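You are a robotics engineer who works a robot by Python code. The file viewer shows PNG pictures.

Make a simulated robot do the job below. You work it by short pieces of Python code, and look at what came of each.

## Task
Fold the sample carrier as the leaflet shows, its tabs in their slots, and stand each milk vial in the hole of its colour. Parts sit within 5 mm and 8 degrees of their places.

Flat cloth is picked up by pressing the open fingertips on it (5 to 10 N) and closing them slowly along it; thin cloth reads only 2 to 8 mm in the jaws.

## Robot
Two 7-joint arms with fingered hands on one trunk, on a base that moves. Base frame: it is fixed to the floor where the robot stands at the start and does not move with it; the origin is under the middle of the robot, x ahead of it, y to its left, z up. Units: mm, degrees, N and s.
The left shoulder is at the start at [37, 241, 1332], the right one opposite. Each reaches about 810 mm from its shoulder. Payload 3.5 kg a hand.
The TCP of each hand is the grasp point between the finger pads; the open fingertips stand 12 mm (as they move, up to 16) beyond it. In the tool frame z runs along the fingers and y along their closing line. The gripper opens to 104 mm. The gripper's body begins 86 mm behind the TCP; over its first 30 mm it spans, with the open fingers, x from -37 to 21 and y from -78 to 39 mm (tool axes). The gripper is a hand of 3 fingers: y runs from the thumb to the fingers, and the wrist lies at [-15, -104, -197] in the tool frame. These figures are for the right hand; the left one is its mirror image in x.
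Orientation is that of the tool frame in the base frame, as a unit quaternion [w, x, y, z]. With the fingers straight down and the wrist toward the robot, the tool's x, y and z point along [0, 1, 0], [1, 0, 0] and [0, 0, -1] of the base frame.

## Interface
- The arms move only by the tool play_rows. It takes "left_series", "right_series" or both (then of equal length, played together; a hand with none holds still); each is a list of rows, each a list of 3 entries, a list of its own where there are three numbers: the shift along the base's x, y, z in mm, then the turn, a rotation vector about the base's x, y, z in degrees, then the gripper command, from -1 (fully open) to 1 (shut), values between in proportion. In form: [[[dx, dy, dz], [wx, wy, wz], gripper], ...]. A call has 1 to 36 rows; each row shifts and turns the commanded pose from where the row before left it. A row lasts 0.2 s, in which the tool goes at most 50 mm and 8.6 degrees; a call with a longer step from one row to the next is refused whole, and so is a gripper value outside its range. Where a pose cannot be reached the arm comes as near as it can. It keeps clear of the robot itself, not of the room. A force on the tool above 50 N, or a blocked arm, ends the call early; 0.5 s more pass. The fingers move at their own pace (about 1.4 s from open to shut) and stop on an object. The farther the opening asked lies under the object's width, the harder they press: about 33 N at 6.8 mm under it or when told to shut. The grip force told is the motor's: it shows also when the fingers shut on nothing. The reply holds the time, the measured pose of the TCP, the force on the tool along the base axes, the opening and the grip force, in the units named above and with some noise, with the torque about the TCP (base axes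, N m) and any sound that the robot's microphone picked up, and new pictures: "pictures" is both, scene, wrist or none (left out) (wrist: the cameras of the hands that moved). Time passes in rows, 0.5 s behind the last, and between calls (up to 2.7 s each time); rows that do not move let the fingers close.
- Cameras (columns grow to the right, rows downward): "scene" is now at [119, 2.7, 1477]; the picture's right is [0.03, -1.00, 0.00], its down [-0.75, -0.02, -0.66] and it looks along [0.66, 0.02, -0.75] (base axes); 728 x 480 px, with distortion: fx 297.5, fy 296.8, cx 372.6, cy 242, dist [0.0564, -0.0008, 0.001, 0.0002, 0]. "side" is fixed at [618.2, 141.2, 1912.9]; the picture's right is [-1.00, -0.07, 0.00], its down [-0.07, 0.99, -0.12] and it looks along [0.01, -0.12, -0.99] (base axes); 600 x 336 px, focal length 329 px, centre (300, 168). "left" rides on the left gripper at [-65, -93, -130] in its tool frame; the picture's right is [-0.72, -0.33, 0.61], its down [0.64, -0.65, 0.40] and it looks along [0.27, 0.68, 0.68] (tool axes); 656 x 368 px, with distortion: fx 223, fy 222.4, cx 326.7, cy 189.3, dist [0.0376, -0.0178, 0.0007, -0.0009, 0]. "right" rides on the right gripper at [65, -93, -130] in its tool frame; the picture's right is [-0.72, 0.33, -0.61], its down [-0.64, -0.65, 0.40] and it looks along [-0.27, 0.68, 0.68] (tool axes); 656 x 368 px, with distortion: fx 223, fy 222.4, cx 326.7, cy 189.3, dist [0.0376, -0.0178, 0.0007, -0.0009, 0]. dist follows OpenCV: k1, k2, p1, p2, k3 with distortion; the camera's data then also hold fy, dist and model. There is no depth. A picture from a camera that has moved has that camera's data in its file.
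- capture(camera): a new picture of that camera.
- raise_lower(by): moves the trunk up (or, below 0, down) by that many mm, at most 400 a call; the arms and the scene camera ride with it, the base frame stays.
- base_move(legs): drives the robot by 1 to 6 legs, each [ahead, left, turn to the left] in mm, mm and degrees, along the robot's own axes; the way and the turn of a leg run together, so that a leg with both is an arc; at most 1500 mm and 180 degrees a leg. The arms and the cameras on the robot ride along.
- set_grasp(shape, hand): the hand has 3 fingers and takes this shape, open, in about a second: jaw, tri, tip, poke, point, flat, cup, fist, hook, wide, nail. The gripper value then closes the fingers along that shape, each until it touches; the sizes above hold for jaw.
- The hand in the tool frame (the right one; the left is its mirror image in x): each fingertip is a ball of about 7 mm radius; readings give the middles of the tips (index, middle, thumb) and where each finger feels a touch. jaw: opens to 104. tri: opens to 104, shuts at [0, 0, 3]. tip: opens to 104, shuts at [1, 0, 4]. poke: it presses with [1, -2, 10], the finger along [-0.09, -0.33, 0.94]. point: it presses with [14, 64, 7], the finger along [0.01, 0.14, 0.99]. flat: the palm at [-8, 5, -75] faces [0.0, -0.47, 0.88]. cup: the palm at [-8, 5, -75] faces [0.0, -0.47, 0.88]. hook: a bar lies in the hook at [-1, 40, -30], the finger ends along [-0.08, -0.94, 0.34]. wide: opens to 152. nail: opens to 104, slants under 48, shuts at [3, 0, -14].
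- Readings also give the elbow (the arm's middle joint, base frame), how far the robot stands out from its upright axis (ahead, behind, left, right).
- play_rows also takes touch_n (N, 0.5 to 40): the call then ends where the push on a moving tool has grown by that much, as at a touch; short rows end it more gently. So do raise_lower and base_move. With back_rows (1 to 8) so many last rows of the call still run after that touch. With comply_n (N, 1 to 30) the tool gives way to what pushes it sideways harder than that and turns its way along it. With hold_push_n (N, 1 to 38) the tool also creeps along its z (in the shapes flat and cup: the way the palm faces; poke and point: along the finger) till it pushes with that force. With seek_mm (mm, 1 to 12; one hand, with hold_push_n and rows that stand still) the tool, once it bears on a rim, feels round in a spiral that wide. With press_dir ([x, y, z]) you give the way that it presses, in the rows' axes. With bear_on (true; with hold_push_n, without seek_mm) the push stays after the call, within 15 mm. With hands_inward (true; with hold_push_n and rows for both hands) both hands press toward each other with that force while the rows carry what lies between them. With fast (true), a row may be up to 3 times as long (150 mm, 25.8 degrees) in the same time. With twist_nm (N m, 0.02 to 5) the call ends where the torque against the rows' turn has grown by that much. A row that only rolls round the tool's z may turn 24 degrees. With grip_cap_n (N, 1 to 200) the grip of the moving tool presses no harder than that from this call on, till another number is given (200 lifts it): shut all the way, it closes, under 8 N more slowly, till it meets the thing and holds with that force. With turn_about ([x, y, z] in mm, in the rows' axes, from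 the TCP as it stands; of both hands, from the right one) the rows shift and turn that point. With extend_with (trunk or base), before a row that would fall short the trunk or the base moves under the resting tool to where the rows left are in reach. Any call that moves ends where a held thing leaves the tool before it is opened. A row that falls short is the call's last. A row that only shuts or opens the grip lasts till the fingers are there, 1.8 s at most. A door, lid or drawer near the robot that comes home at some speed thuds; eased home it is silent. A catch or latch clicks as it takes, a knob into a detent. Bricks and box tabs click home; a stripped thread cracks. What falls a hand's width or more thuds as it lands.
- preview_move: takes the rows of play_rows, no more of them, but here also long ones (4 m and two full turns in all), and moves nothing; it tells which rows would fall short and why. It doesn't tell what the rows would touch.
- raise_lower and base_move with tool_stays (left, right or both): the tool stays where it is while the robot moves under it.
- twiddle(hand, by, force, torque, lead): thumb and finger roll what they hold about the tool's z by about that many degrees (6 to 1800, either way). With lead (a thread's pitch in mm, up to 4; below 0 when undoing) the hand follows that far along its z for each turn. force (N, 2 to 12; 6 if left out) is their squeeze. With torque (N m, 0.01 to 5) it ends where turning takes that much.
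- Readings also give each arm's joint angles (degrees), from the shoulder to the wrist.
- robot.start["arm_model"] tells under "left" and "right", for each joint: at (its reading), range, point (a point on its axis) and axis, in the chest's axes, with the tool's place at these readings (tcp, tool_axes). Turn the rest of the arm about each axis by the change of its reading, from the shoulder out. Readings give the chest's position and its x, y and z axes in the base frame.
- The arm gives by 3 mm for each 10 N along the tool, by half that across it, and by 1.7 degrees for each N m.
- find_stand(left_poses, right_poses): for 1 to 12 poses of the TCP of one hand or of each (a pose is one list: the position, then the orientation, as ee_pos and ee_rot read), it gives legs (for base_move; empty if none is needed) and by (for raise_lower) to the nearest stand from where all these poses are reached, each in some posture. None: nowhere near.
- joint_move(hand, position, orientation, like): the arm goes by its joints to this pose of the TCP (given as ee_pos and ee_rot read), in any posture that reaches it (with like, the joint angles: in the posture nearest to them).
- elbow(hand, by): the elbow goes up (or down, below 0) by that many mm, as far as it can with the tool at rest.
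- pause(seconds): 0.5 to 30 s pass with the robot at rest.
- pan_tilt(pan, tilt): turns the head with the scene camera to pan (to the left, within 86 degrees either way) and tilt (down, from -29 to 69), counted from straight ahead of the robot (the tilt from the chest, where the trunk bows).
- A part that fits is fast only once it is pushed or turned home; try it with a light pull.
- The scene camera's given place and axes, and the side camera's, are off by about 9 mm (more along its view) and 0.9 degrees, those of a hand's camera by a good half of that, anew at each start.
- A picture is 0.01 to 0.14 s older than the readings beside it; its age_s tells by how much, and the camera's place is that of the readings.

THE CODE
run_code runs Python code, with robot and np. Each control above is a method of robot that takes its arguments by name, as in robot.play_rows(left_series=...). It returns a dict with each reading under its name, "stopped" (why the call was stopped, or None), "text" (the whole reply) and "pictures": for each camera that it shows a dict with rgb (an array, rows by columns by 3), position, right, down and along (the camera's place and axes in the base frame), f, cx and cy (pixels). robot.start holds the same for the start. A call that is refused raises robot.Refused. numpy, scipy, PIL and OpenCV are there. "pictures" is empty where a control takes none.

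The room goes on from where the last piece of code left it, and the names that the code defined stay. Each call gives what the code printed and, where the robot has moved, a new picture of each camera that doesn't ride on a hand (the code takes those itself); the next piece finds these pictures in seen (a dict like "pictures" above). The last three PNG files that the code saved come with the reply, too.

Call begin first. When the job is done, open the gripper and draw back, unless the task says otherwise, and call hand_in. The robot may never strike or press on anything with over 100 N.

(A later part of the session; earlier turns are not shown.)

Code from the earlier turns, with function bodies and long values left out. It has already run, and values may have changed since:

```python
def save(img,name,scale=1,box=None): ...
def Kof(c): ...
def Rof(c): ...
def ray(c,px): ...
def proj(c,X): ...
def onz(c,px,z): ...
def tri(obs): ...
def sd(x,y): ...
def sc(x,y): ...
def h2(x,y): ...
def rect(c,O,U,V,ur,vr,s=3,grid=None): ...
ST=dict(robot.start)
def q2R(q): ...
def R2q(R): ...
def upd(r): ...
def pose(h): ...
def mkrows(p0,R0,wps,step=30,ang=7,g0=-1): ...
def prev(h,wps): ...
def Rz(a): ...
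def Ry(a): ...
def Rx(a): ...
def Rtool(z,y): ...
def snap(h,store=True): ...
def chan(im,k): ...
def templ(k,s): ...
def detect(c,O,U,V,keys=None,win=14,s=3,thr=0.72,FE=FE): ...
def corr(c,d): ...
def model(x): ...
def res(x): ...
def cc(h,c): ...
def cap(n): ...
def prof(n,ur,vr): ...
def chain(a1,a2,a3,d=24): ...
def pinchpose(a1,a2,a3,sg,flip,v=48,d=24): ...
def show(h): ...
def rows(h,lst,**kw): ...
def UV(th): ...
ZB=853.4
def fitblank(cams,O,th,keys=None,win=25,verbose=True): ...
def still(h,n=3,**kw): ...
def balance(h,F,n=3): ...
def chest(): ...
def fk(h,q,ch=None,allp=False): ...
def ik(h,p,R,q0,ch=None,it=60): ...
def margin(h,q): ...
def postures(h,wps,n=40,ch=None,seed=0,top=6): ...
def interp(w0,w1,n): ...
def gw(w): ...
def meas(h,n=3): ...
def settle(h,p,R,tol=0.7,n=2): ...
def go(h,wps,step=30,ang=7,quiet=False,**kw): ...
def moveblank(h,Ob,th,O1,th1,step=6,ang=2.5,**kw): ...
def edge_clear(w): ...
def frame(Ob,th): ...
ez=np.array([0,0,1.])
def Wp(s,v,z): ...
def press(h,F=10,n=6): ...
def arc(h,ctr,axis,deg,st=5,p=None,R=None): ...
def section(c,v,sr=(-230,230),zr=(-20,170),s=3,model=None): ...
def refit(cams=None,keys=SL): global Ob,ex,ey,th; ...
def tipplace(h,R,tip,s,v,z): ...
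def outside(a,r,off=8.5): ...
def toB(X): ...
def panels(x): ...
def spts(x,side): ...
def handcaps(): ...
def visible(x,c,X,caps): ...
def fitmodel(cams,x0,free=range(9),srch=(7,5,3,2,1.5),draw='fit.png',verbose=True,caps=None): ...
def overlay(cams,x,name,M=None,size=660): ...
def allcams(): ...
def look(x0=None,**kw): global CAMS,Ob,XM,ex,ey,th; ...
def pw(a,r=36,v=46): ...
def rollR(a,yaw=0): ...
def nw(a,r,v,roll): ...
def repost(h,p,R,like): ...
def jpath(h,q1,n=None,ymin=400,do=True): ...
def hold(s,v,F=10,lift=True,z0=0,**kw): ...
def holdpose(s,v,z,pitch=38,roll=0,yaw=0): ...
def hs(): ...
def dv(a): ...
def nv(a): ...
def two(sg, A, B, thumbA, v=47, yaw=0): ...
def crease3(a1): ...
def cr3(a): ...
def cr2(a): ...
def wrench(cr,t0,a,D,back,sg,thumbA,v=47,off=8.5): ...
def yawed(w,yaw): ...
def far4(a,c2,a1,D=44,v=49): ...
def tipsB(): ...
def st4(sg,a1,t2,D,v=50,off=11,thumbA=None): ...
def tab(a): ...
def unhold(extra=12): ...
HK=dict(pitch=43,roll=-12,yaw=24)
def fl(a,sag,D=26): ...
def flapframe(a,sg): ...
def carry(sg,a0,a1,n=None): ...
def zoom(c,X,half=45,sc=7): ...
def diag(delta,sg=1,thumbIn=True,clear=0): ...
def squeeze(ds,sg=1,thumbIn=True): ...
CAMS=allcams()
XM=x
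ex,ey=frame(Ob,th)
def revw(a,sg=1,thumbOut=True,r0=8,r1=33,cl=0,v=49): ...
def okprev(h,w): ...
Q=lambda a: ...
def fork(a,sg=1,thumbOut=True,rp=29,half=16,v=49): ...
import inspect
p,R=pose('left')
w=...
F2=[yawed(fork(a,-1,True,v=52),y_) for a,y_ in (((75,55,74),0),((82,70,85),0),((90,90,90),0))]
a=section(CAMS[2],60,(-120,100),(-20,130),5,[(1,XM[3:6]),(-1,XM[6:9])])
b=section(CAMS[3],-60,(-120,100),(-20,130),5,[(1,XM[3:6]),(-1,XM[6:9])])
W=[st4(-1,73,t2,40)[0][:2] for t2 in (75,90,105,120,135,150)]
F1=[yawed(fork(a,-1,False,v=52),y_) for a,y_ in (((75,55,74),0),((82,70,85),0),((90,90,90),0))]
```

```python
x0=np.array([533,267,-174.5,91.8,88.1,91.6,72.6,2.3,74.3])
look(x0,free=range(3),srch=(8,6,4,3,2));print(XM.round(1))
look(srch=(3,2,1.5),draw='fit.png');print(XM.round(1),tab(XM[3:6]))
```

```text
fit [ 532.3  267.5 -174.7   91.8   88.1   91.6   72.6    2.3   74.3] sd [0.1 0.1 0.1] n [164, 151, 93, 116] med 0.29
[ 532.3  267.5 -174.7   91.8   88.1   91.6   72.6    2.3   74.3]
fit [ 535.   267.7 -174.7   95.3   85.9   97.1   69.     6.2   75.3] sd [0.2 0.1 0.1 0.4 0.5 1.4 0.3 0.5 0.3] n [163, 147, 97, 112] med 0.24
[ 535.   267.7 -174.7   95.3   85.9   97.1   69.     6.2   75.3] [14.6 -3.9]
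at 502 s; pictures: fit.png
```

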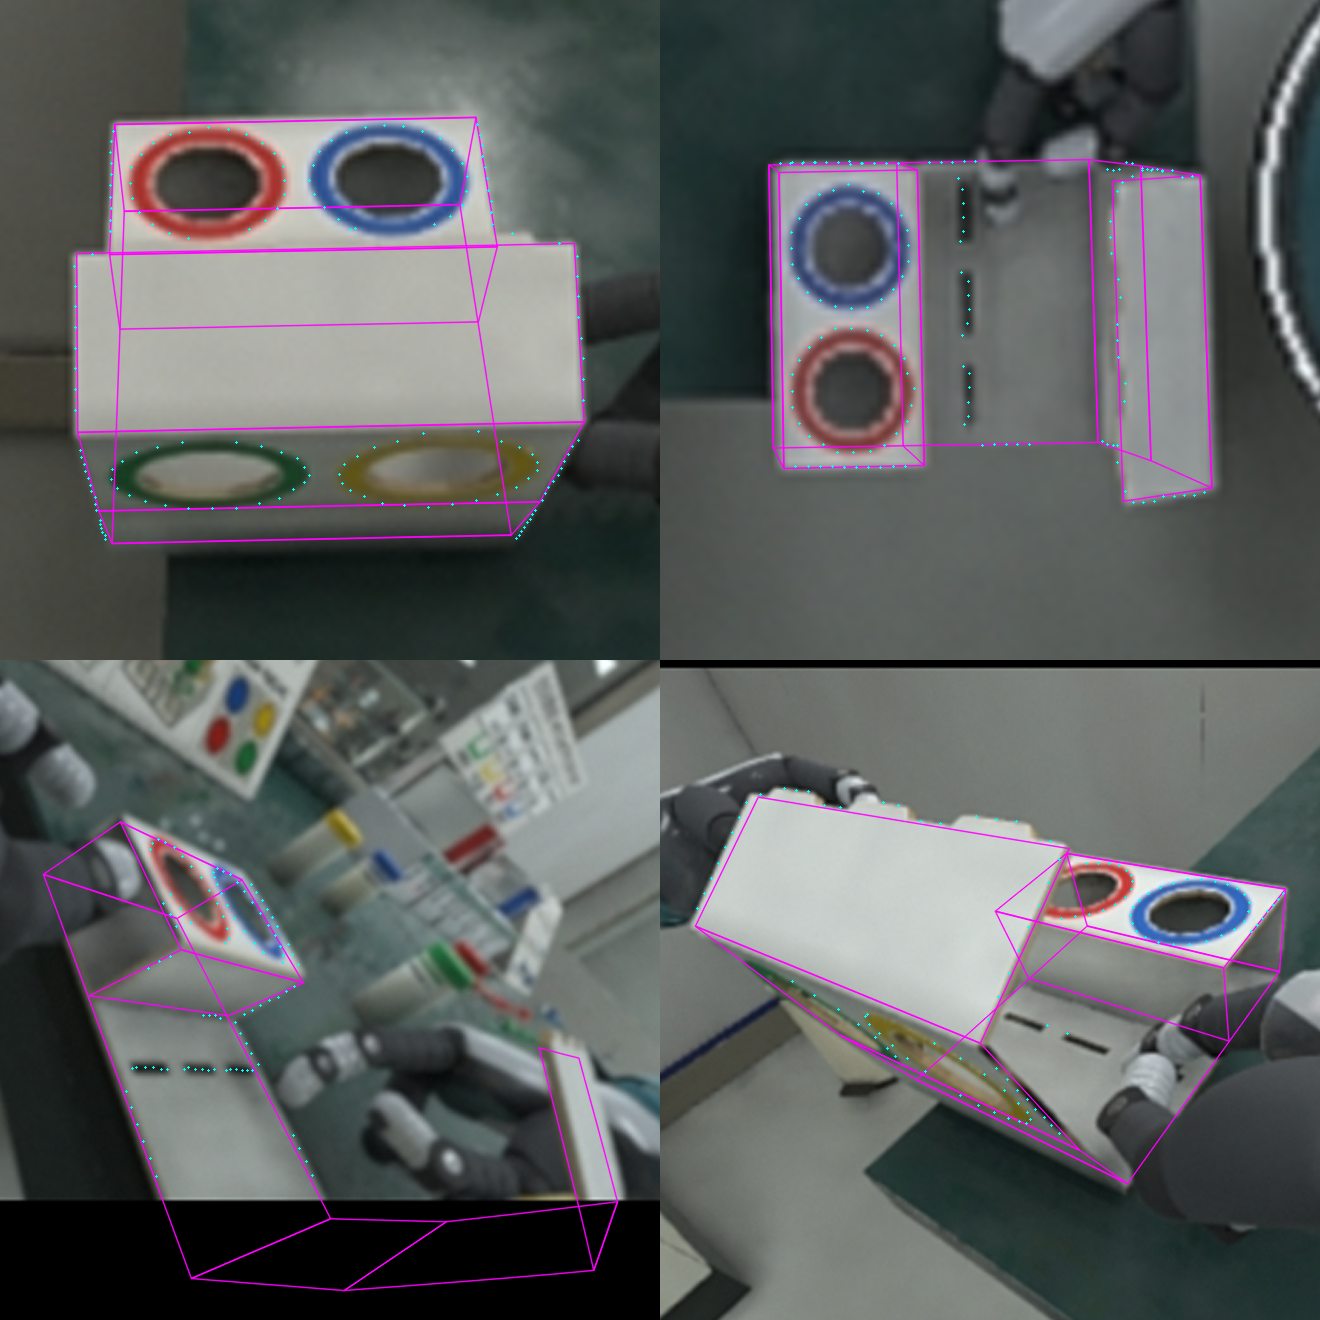

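```python
look(x0,free=range(3),srch=(8,6,4,3,2),draw=None)
p,R=pose('right');w=[(p-40*ey+[0,0,3],R)];assert okprev('right',w);go('right',w,step=10);hs()
w0,rp=st4(-1,73,75,40,v=51)
ppre=w0[0]+110*ey
q,*rest=ik('left',ppre,w0[1],np.array([53,40,-61,85,-11,70,25.])) if isinstance(ik('left',ppre,w0[1],np.array([53,40,-61,85,-11,70,25.])),tuple) else (ik('left',ppre,w0[1],np.array([53,40,-61,85,-11,70,25.])),)
print(np.round(q),rest,ppre.round())
jpath('left',q,do=False)
```

```text
fit [ 532.3  267.5 -174.7   91.8   88.1   91.6   72.6    2.3   74.3] sd [0.1 0.1 0.1] n [164, 151, 91, 115] med 0.28
right t 503.5 p [457.  153.8 872.6] F [ 0.2 -0.2  0.3] T [-0.03, 0.0, -0.03] w 95.9 gf 0.0 J [ 72  69 -74 127  86 -36  53] elb [ 269 -244 1042] stop None
holder at [-26.5 -80.   19.6] [13.9, 63.0, -0.1] [ 0.2 -0.2  0.3] cam [-141. -173.  169.]
[ 51.  47. -59.  79.  -6.  96.  25.] [np.float64(0.24364019215374905)] [432. 423. 910.]
swept [428. 406. 748.] [600. 626. 988.]
at 503 s; pictures: scene, side
```

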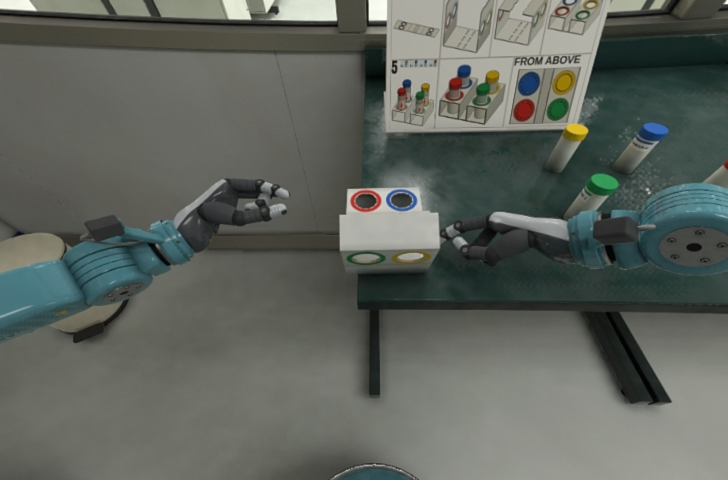

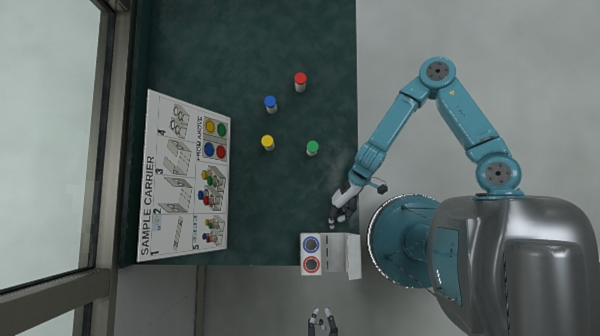

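```python
jpath('left',q,ymin=395)
for yaw in (24,):
    HK2=dict(pitch=38,roll=-12,yaw=yaw)
    pa,Ra=holdpose(43,-82,10,**HK2);pb,Rb=holdpose(45,-48,5,**HK2)
    print([toB(pb+Rb@np.array(t)).round(1) for t in ST['right_fingertips']],'wrist',(pb+Rb@[-15,-104,-197]).round(),'cam',toB(pb+Rb@[65,-93,-130]).round())
    print(prev('right',[(pa,Ra),(pb,Rb)]))
pa,Ra=holdpose(43,-82,10,**HK);pb,Rb=holdpose(45,-48,5,**HK)
print([toB(pb+Rb@np.array(t)).round(1) for t in ST['right_fingertips']],'wrist',(pb+Rb@[-15,-104,-197]).round())
```

```text
swept [428. 406. 748.] [600. 626. 988.]
left t 508.8 p [431.8 423.6 909. ] F [-0.3  0.7  0. ] T [0.01, -0.01, -0.04] w 13.9 gf 0.1 J [ 52  46 -59  78  -6  96  25] elb [244 707 933] stop None
[array([ 45.3, -48.5,  11.6]), array([  -1.6, -122.8,   40.3]), array([ 23.7, -73.8,  35.9])] wrist [508.   9. 991.] cam [ -63. -153.  157.]
every row is in reach
right fingertips at the last pose, as now bent (base frame): [[582.0, 223.0, 865.0], [543.0, 144.0, 894.0], [564.0, 195.0, 890.0]]
[array([ 45.3, -48.5,  11.7]), array([  -2.6, -120.4,   44.5]), array([ 22.8, -71.9,  37.1])] wrist [ 502.   19. 1004.]
at 509 s; pictures: scene, side
```

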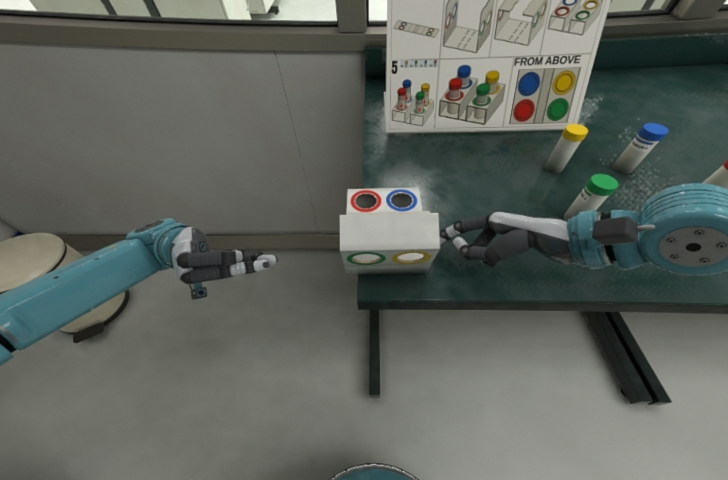

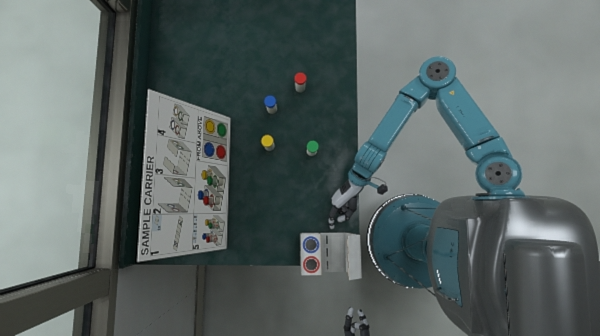

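```python
HK2=dict(pitch=41,roll=-12,yaw=24)
pa,Ra=holdpose(42,-80,9,**HK2);pb,Rb=holdpose(46,-49,4,**HK2)
go('right',[(pa,Ra)],step=15);hs()
go('right',[(pb,Rb)],step=5,touch_n=3);hs()
press('right',10,8);hs()
look(free=range(3),srch=(6,4,3,2),draw='fit.png')
```

```text
right t 510.3 p [525.2 159.8 869.6] F [-0.9  0.1 -0.4] T [-0.01, -0.01, 0.03] w 95.9 gf 0.1 J [ 73  60 -71 109  98 -40  39] elb [ 310 -214 1024] stop None
holder at [ 41.9 -80.1  16.5] [13.9, 63.0, -0.1] [-0.9  0.1 -0.4] cam [ -70. -178.  164.]
right t 512.2 p [528.1 189.6 862.8] F [-0.3 -0.1 -0.1] T [0.03, 0.0, 0.01] w 95.9 gf 0.0 J [ 75  55 -75 109  92 -38  45] elb [ 330 -200 1017] stop None
holder at [ 47.6 -50.8   9.8] [13.9, 63.0, -0.1] [-0.3 -0.1 -0.1] cam [ -64. -148.  158.]
right t 514.3 p [528.3 191.  855.5] F [-1.7  0.2 11.1] T [0.39, -0.59, 0.09] w 0.2 gf 0.0 J [ 73  55 -74 108  92 -36  43] elb [ 323 -200 1011] stop None
holder at [ 47.9 -49.3   6.1] [14.9, 62.9, -0.9] [-1.7  0.2 11.1] cam [ -68. -150.  147.]
fit [ 533.2  270.  -175.1   91.8   88.1   91.6   72.6    2.3   74.3] sd [0.  0.1 0. ] n [158, 154, 7, 228] med 0.25
at 514 s; pictures: scene, side, fit.png
```

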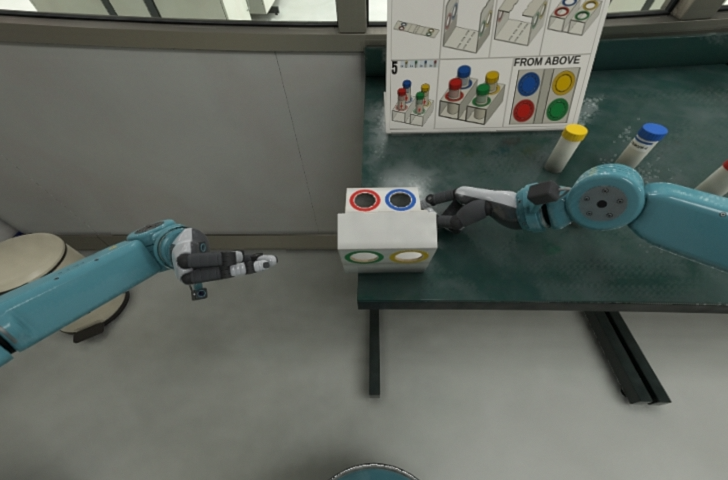

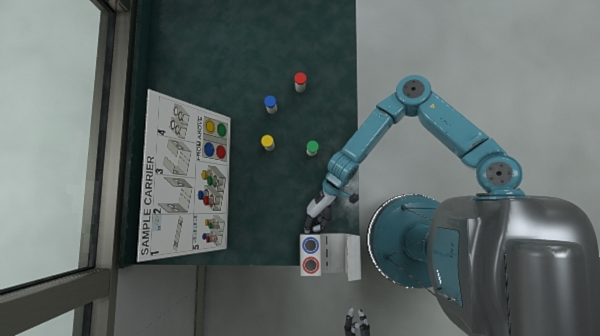

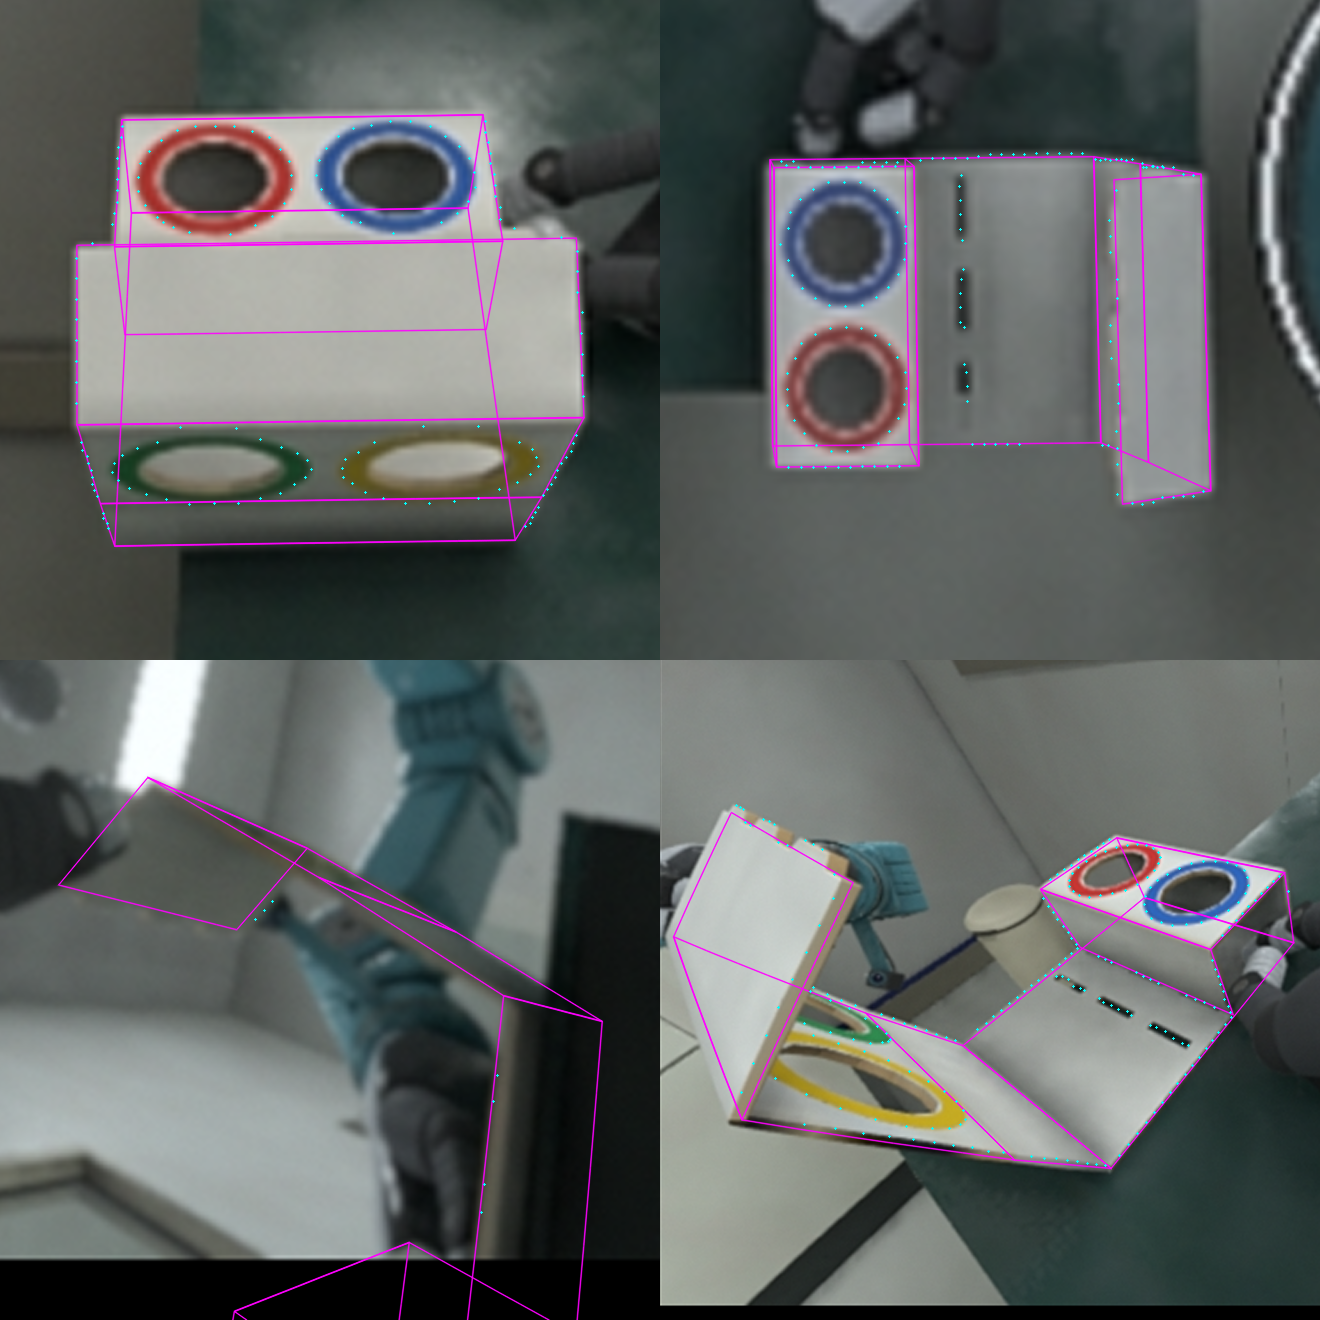

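```python
hs()
w0,rp=st4(-1,72.6,66,40,v=51,off=12)
go('left',[(w0[0]+35*ey,w0[1],w0[2])],step=20);tipsB()
print('wall/top pts',cr2(XM[6:]).round(1),cr3(XM[6:]).round(1))
c=cap('right');d=cap('side');e=cap('scene')
save(section(c,60,(-130,40),(-20,130),5,[(-1,XM[6:9])]),'sec.png',1)
go('left',[w0],step=5,touch_n=2);tipsB()
look(free=range(3),srch=(4,3,2),draw='fit.png')
```

```text
holder at [ 47.  -51.4   6.1] [14.9, 62.9, -0.9] [-1.7  0.2 11.1] cam [ -69. -153.  147.]
left t 516.3 p [440.4 354.3 909. ] F [-0.2 -0.1  0.3] T [0.01, 0.01, 0.01] w 22.6 gf 0.0 J [ 54  38 -60  79 -14  90  19] elb [273 673 923] stop None
tips [array([-100.5,   87.6,   67.2]), array([-69.2,  88.7,  43.6])]
wall/top pts [83.5 41.4] [98.6 97.4]
left t 518.4 p [440.4 314.6 906.7] F [ 0.2  0.3 -0.6] T [0.01, -0.04, -0.02] w 22.9 gf 0.0 J [ 54  34 -61  80 -16  85  19] elb [279 656 916] stop None
tips [array([-103.8,   48.1,   65. ]), array([-71.6,  49.2,  40.4])]
fit [ 534.3  268.8 -175.    91.8   88.1   91.6   72.6    2.3   74.3] sd [0.1 0.1 0.1] n [147, 149, 0, 217] med 0.49
at 518 s; pictures: scene, side, sec.png, fit.png
```

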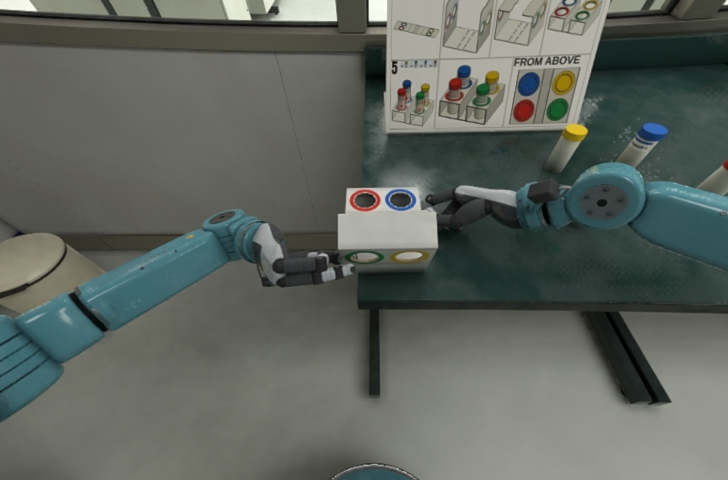

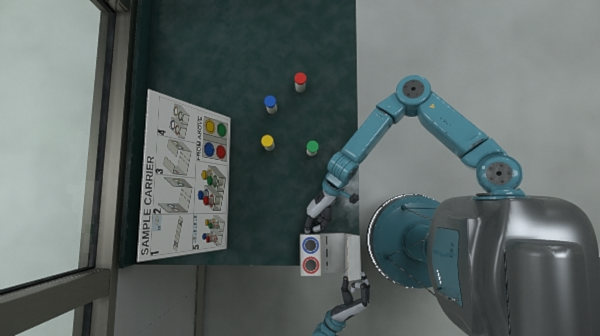

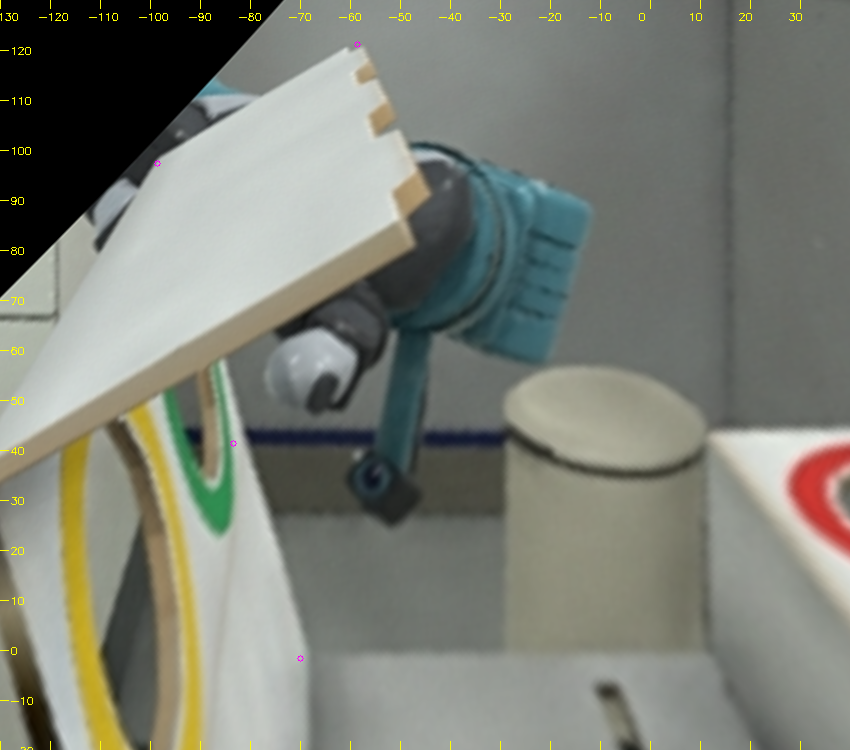

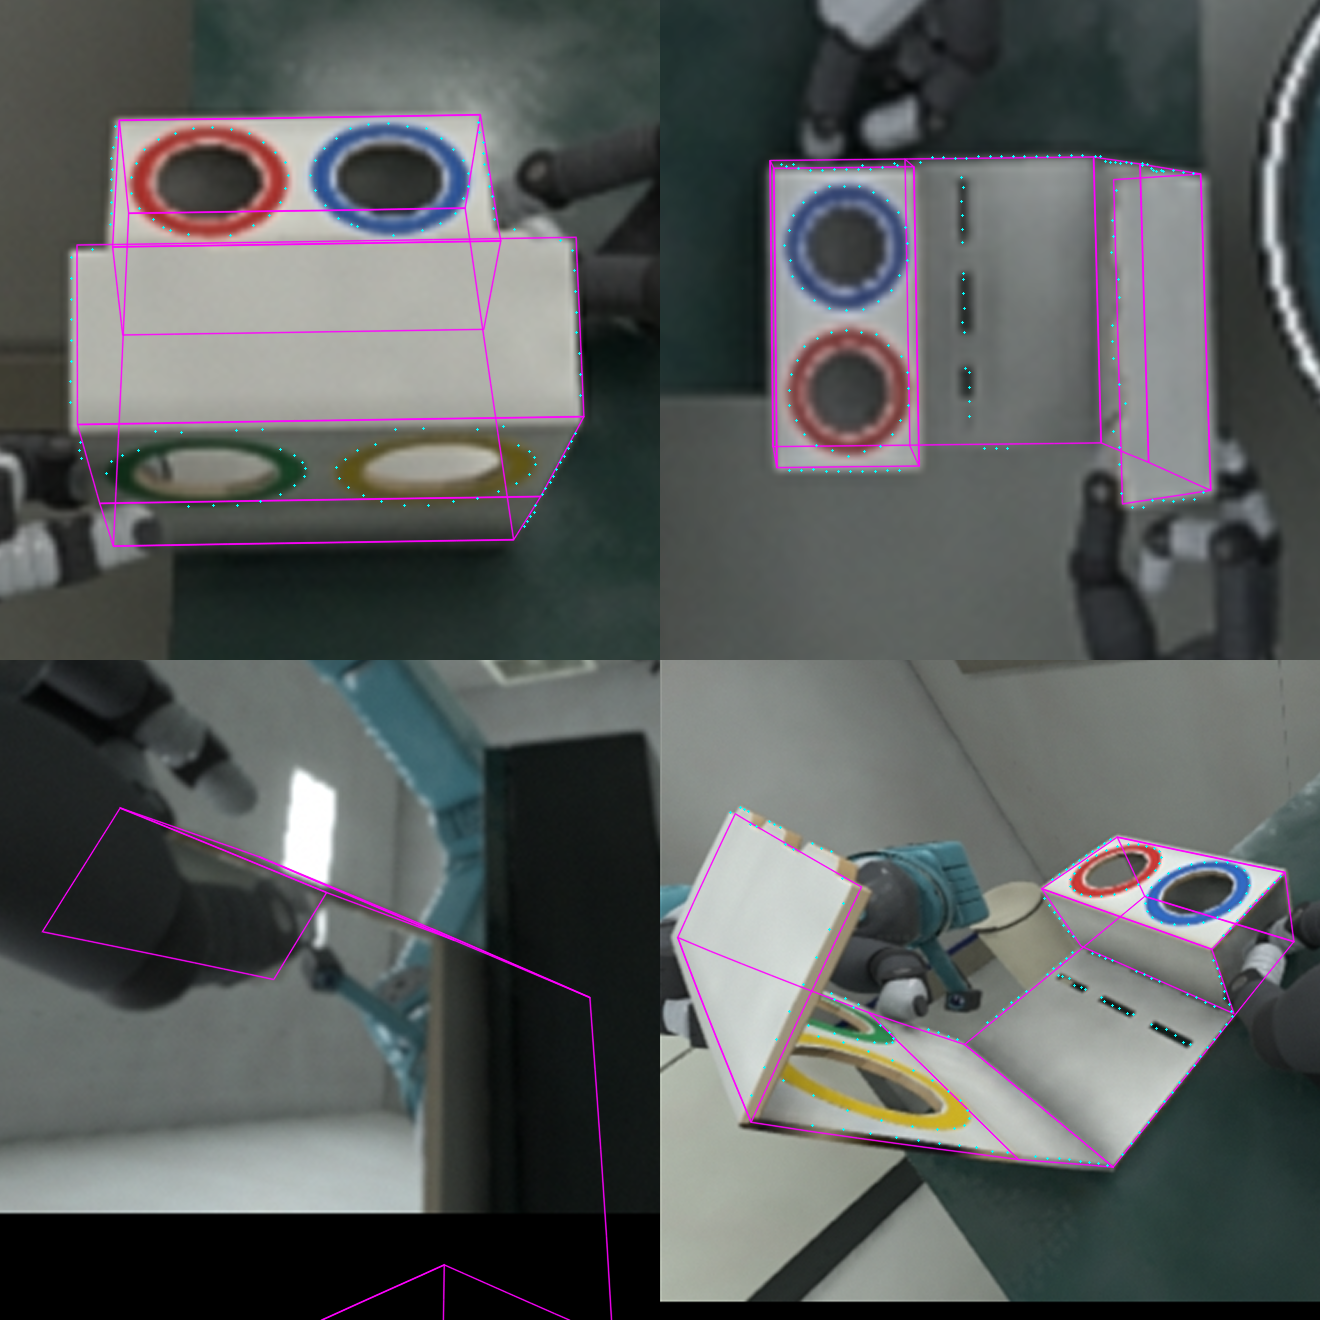

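```python
show('right');hs()
x1=np.array([533.2,270,-175.1,91.8,88.1,91.6,72.6,2.3,74.3])
C=allcams()
for i in (0,1,3):
    print(i,fitmodel([C[i]],x1,free=range(3),srch=(5,3,2),draw=None,verbose=False).round(1)[:3])
print(fitmodel(C,x1,free=range(3),srch=(4,3,2),draw='fit.png').round(1)[:3])
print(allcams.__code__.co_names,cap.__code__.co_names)
```

```text
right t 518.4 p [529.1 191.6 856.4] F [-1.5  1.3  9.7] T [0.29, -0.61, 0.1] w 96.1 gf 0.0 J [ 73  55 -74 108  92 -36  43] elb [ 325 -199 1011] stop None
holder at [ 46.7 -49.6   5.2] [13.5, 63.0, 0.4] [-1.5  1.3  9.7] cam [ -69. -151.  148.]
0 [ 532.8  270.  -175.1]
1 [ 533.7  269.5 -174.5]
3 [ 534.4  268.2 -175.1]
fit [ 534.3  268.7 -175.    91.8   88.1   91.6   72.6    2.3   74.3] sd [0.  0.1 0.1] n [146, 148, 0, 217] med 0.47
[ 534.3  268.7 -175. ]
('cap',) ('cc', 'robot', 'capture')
at 518 s; pictures: fit.png
```

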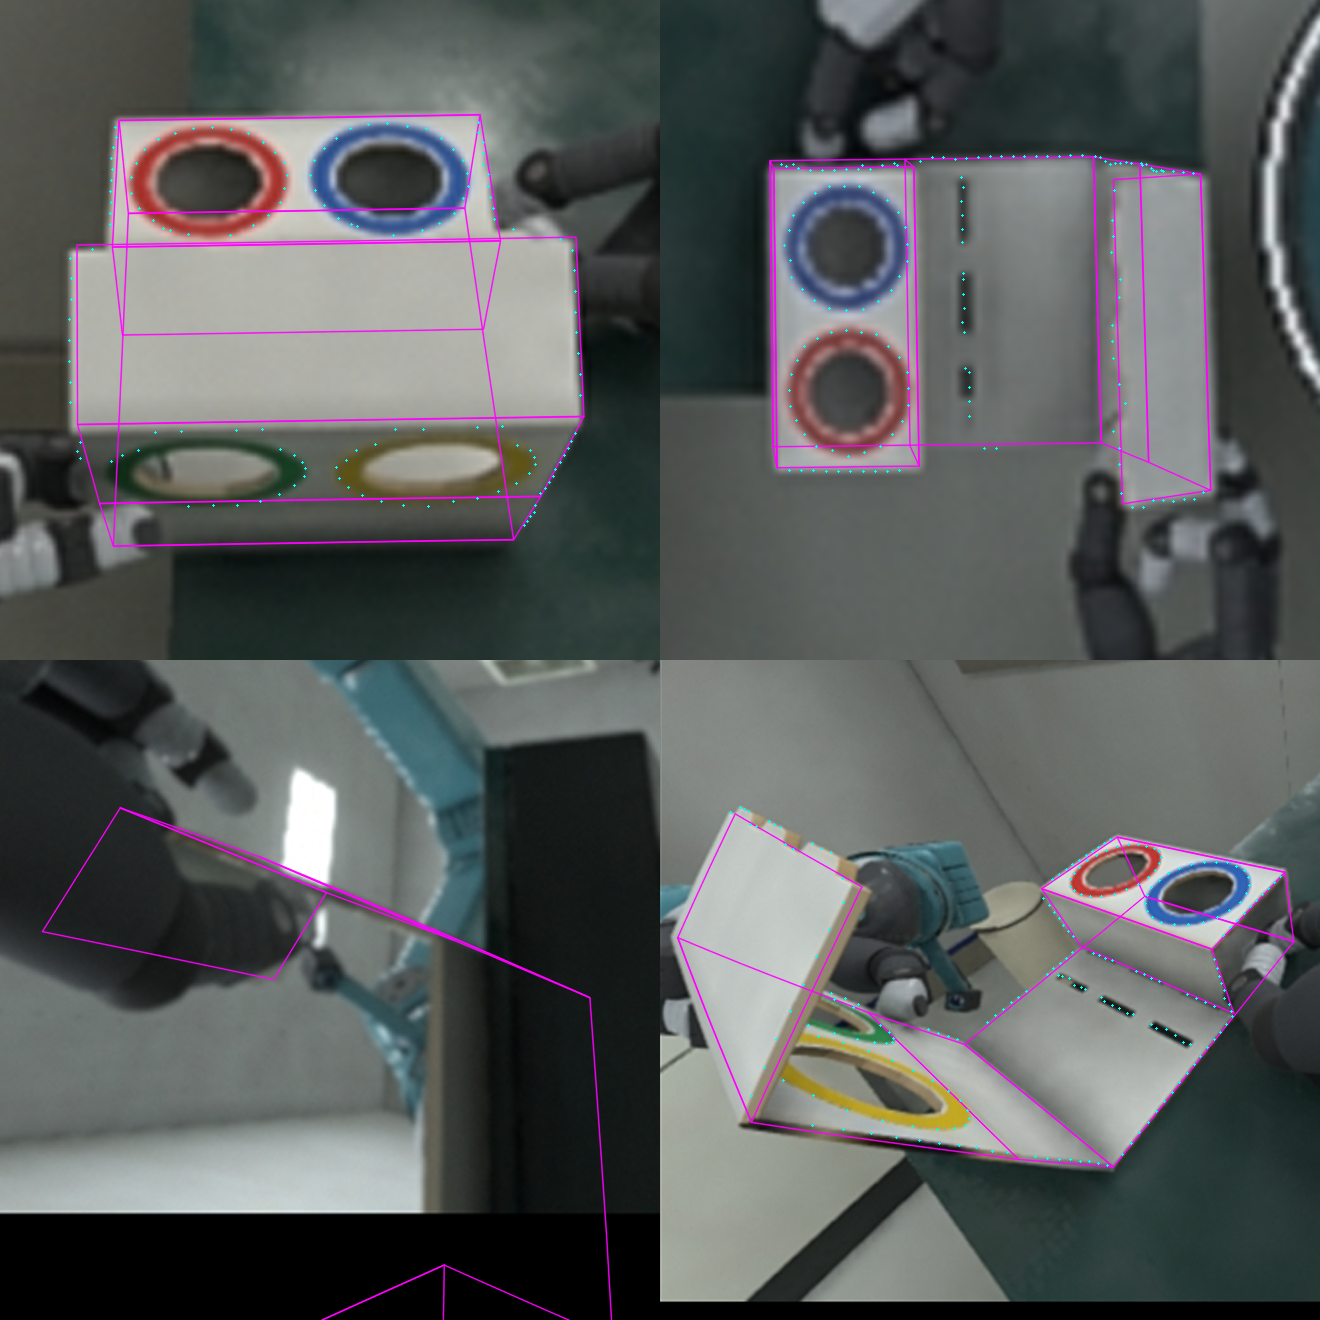

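```python
XM=x1.copy();XM[1]=269.7;Ob=np.r_[XM[:2],ZB];th=XM[2];ex,ey=frame(Ob,th)
W=[st4(-1,72,t2,40,v=52,off=11)[0] for t2 in np.arange(72,116,4)]
assert okprev('left',[w[:2] for w in W])
go('left',W,step=5,ang=3,touch_n=8);tipsB();hs()
look(np.r_[XM[:6],75,38,74],free=[0,1,2,6,7,8],srch=(10,7,5,3,2),draw='fit.png');print(tab(XM[6:]))
```

```text
left t 523.5 p [454.9 318.5 914.1] F [ 2.6 -2.1 -1.7] T [-0.02, -0.22, -0.05] w 25.0 gf 0.0 J [ 47  37 -64  86   7  70  45] elb [250 671 900] stop None
tips [array([-75.5,  50.9,  79.7]), array([-69.7,  52.9,  39.4])]
holder at [ 47.3 -48.5   6.3] [13.5, 62.4, 1.2] [-1.1  1.4 10.5] cam [ -68. -150.  149.]
fit [ 533.1  269.1 -175.1   91.8   88.1   91.6   77.7   26.6   74.8] sd [0.1 0.1 0.1 0.3 0.5 0.4] n [132, 138, 22, 160] med 0.25
[18.7 99.3]
at 524 s; pictures: scene, side, fit.png
```

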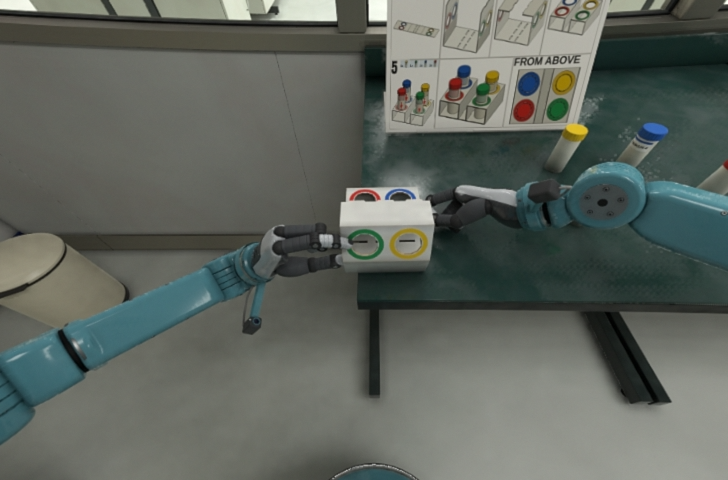

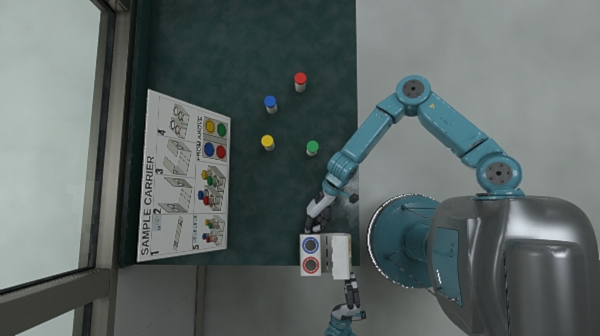

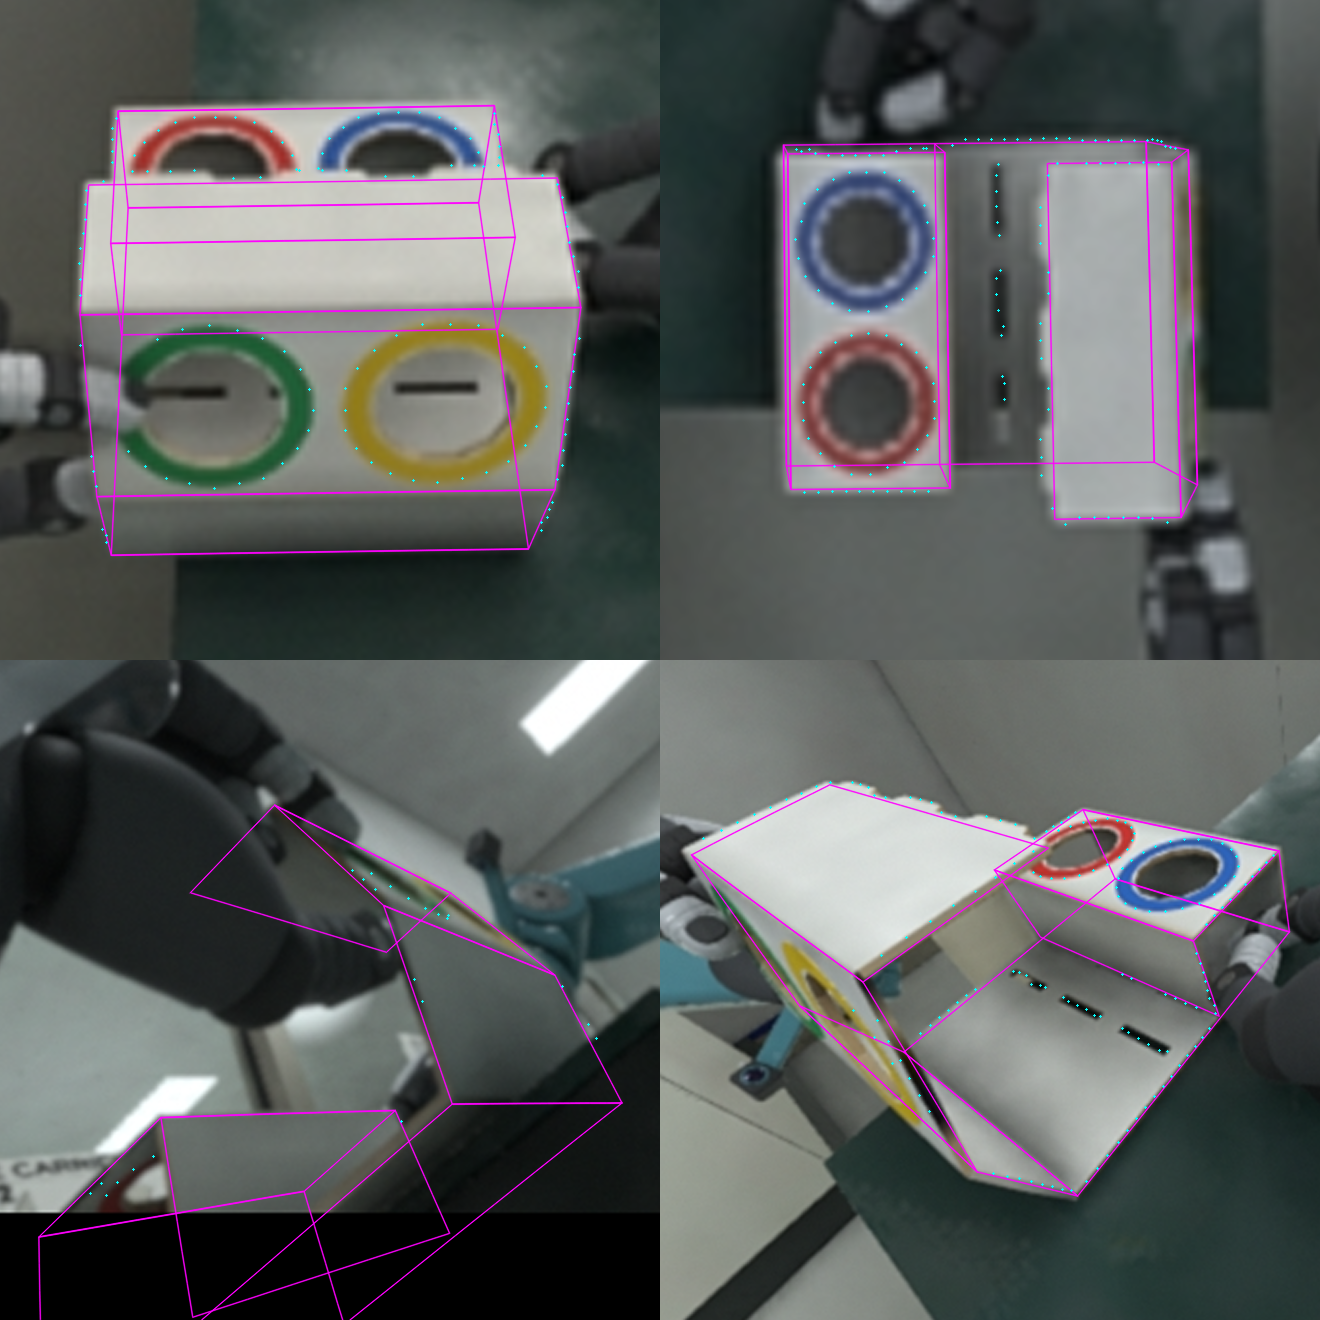

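```python
W=[st4(-1,71,t2,40,v=53,off=11)[0] for t2 in np.arange(116,141,4)]
assert okprev('left',[w[:2] for w in W])
go('left',W,step=5,ang=3,touch_n=8);tipsB();hs()
look(np.r_[XM[:6],77,55,74],free=[0,1,2,6,7,8],srch=(10,7,5,3,2),draw='fit.png');print(tab(XM[6:]))
```

```text
left t 526.7 p [463.3 319.8 910.9] F [ 1.  -1.2  1.8] T [0.02, -0.07, -0.06] w 24.8 gf 0.0 J [ 41  42 -64  98  22  51  57] elb [216 688 895] stop None
tips [array([-56.5,  52.1,  74.5]), array([-73.7,  52.7,  40.9])]
holder at [ 47.3 -48.9   6.6] [14.4, 63.7, -0.1] [-3.   0.8 10.5] cam [ -69. -151.  148.]
fit [ 529.6  268.1 -173.1   91.8   88.1   91.6   76.6   61.1   74.9] sd [0.1 0.1 0.1 0.2 0.3 0.4] n [158, 169, 2, 202] med 0.24
[-1.6 56.3]
at 527 s; pictures: scene, side, fit.png
```

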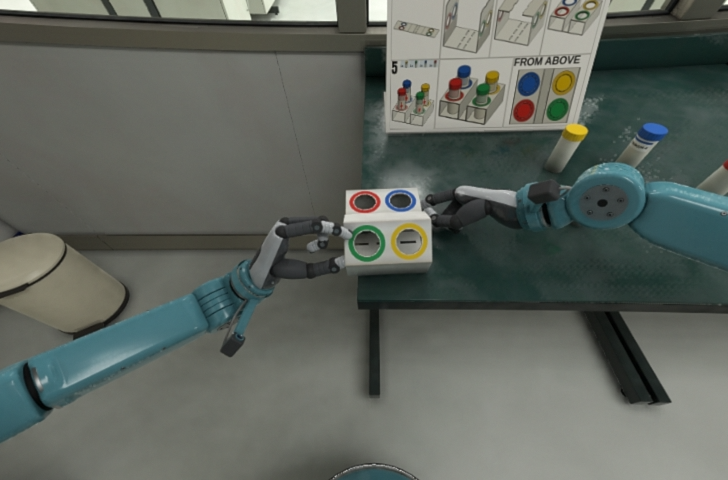

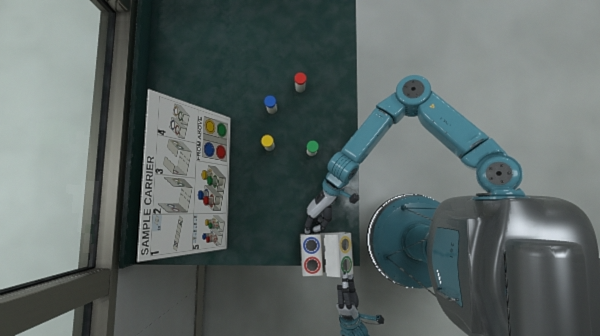

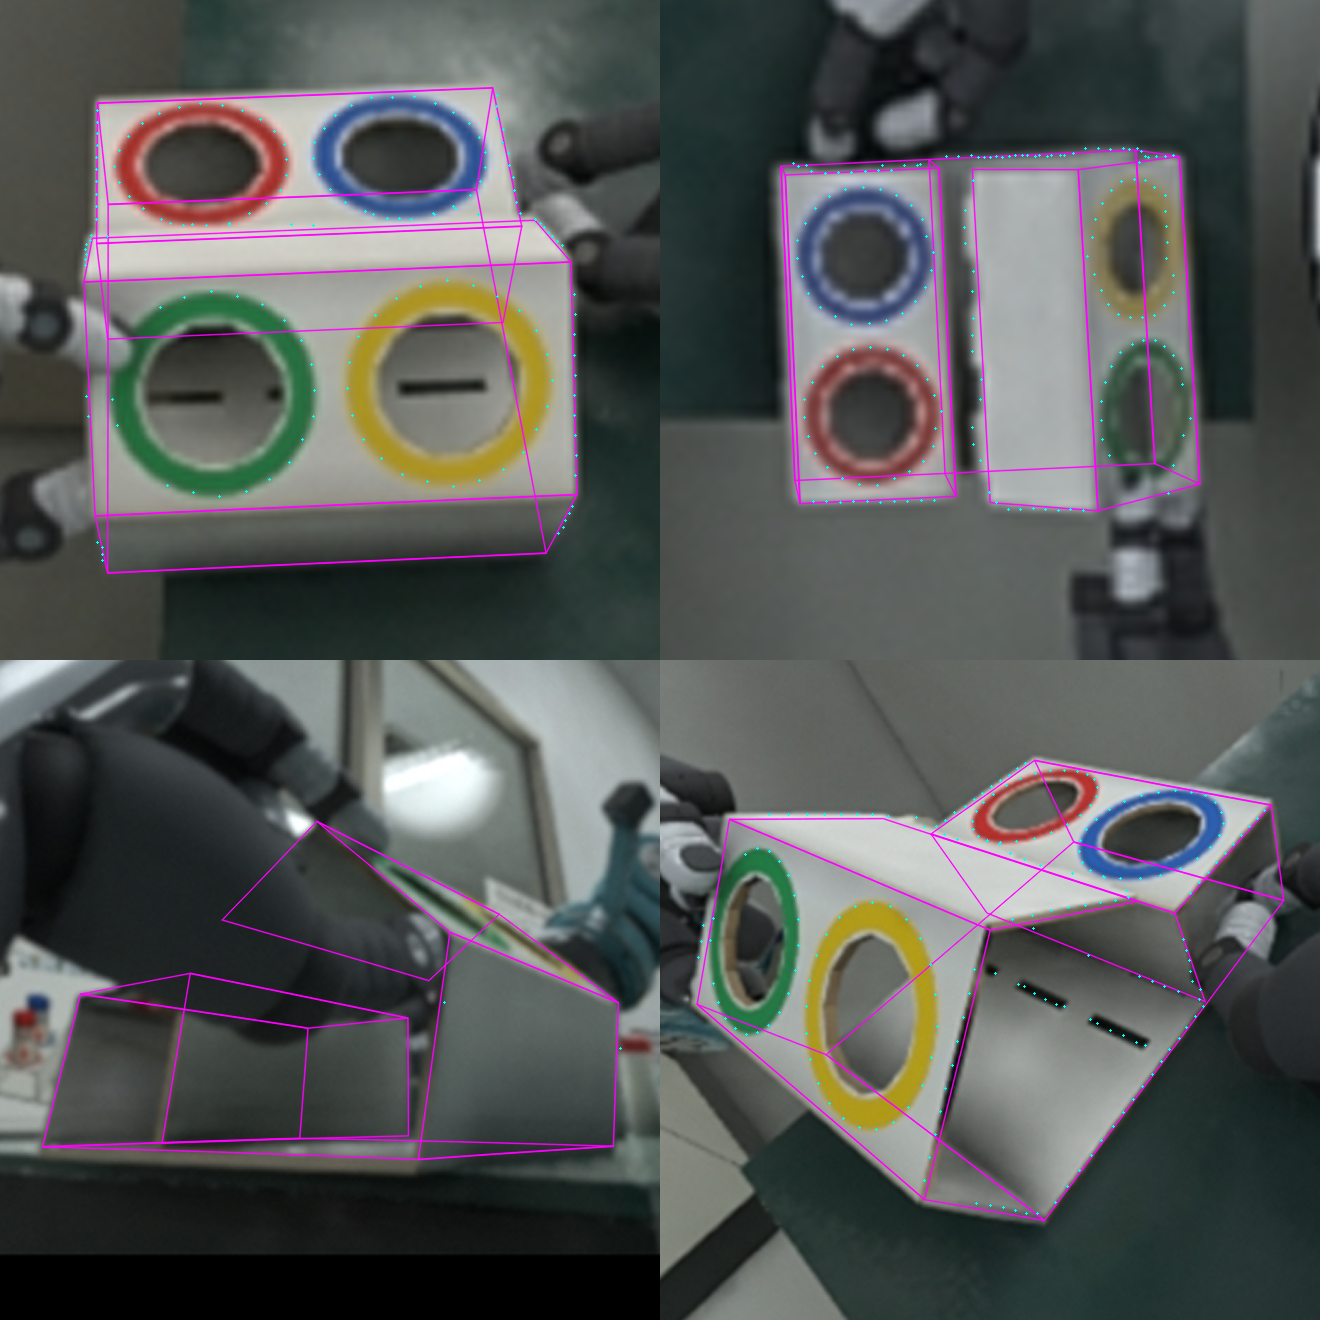

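```python
tipsB()
from scipy.spatial.transform import Rotation as Rot
def arcw(h,ctr,axis,deg,n):
    p,R=pose(h);return [(ctr+(Q:=Rot.from_rotvec(np.radians(deg*t)*np.array(axis)).as_matrix())@(p-ctr),Q@R) for t in np.linspace(0,1,n+1)[1:]]
p,R=pose('left');T=p+R@np.array(ST['left_fingertips'][2])
W=arcw('left',T,ey,15,6);assert okprev('left',W)
go('left',W,step=5,ang=3,touch_n=8);tipsB();hs()
look(np.r_[XM[:6],76,77,74],free=[0,1,2,6,7,8],srch=(8,6,4,3,2),draw='fit.png');print(tab(XM[6:]))
```

```text
tips [array([-51. ,  54.7,  74.5]), array([-68.2,  55.9,  40.9])]
left t 528.4 p [467.6 322.  910.3] F [-1.6  0.3  0.6] T [0.01, -0.08, -0.01] w 19.5 gf 1.7 J [ 38  45 -63 103  30  41  62] elb [204 703 897] stop None
tips [array([-46.7,  58.4,  68.2]), array([-62.8,  59.6,  43.6])]
holder at [ 48.5 -50.6   5.7] [13.2, 62.9, 0.5] [-2.7  0.6 10.5] cam [ -70. -148.  148.]
fit [ 530.7  268.3 -173.3   91.8   88.1   91.6   78.3   71.5   75.8] sd [0.1 0.1 0.1 0.2 0.3 0.5] n [135, 173, 5, 174] med 0.24
[-3.5 38.5]
at 528 s; pictures: scene, side, fit.png
```

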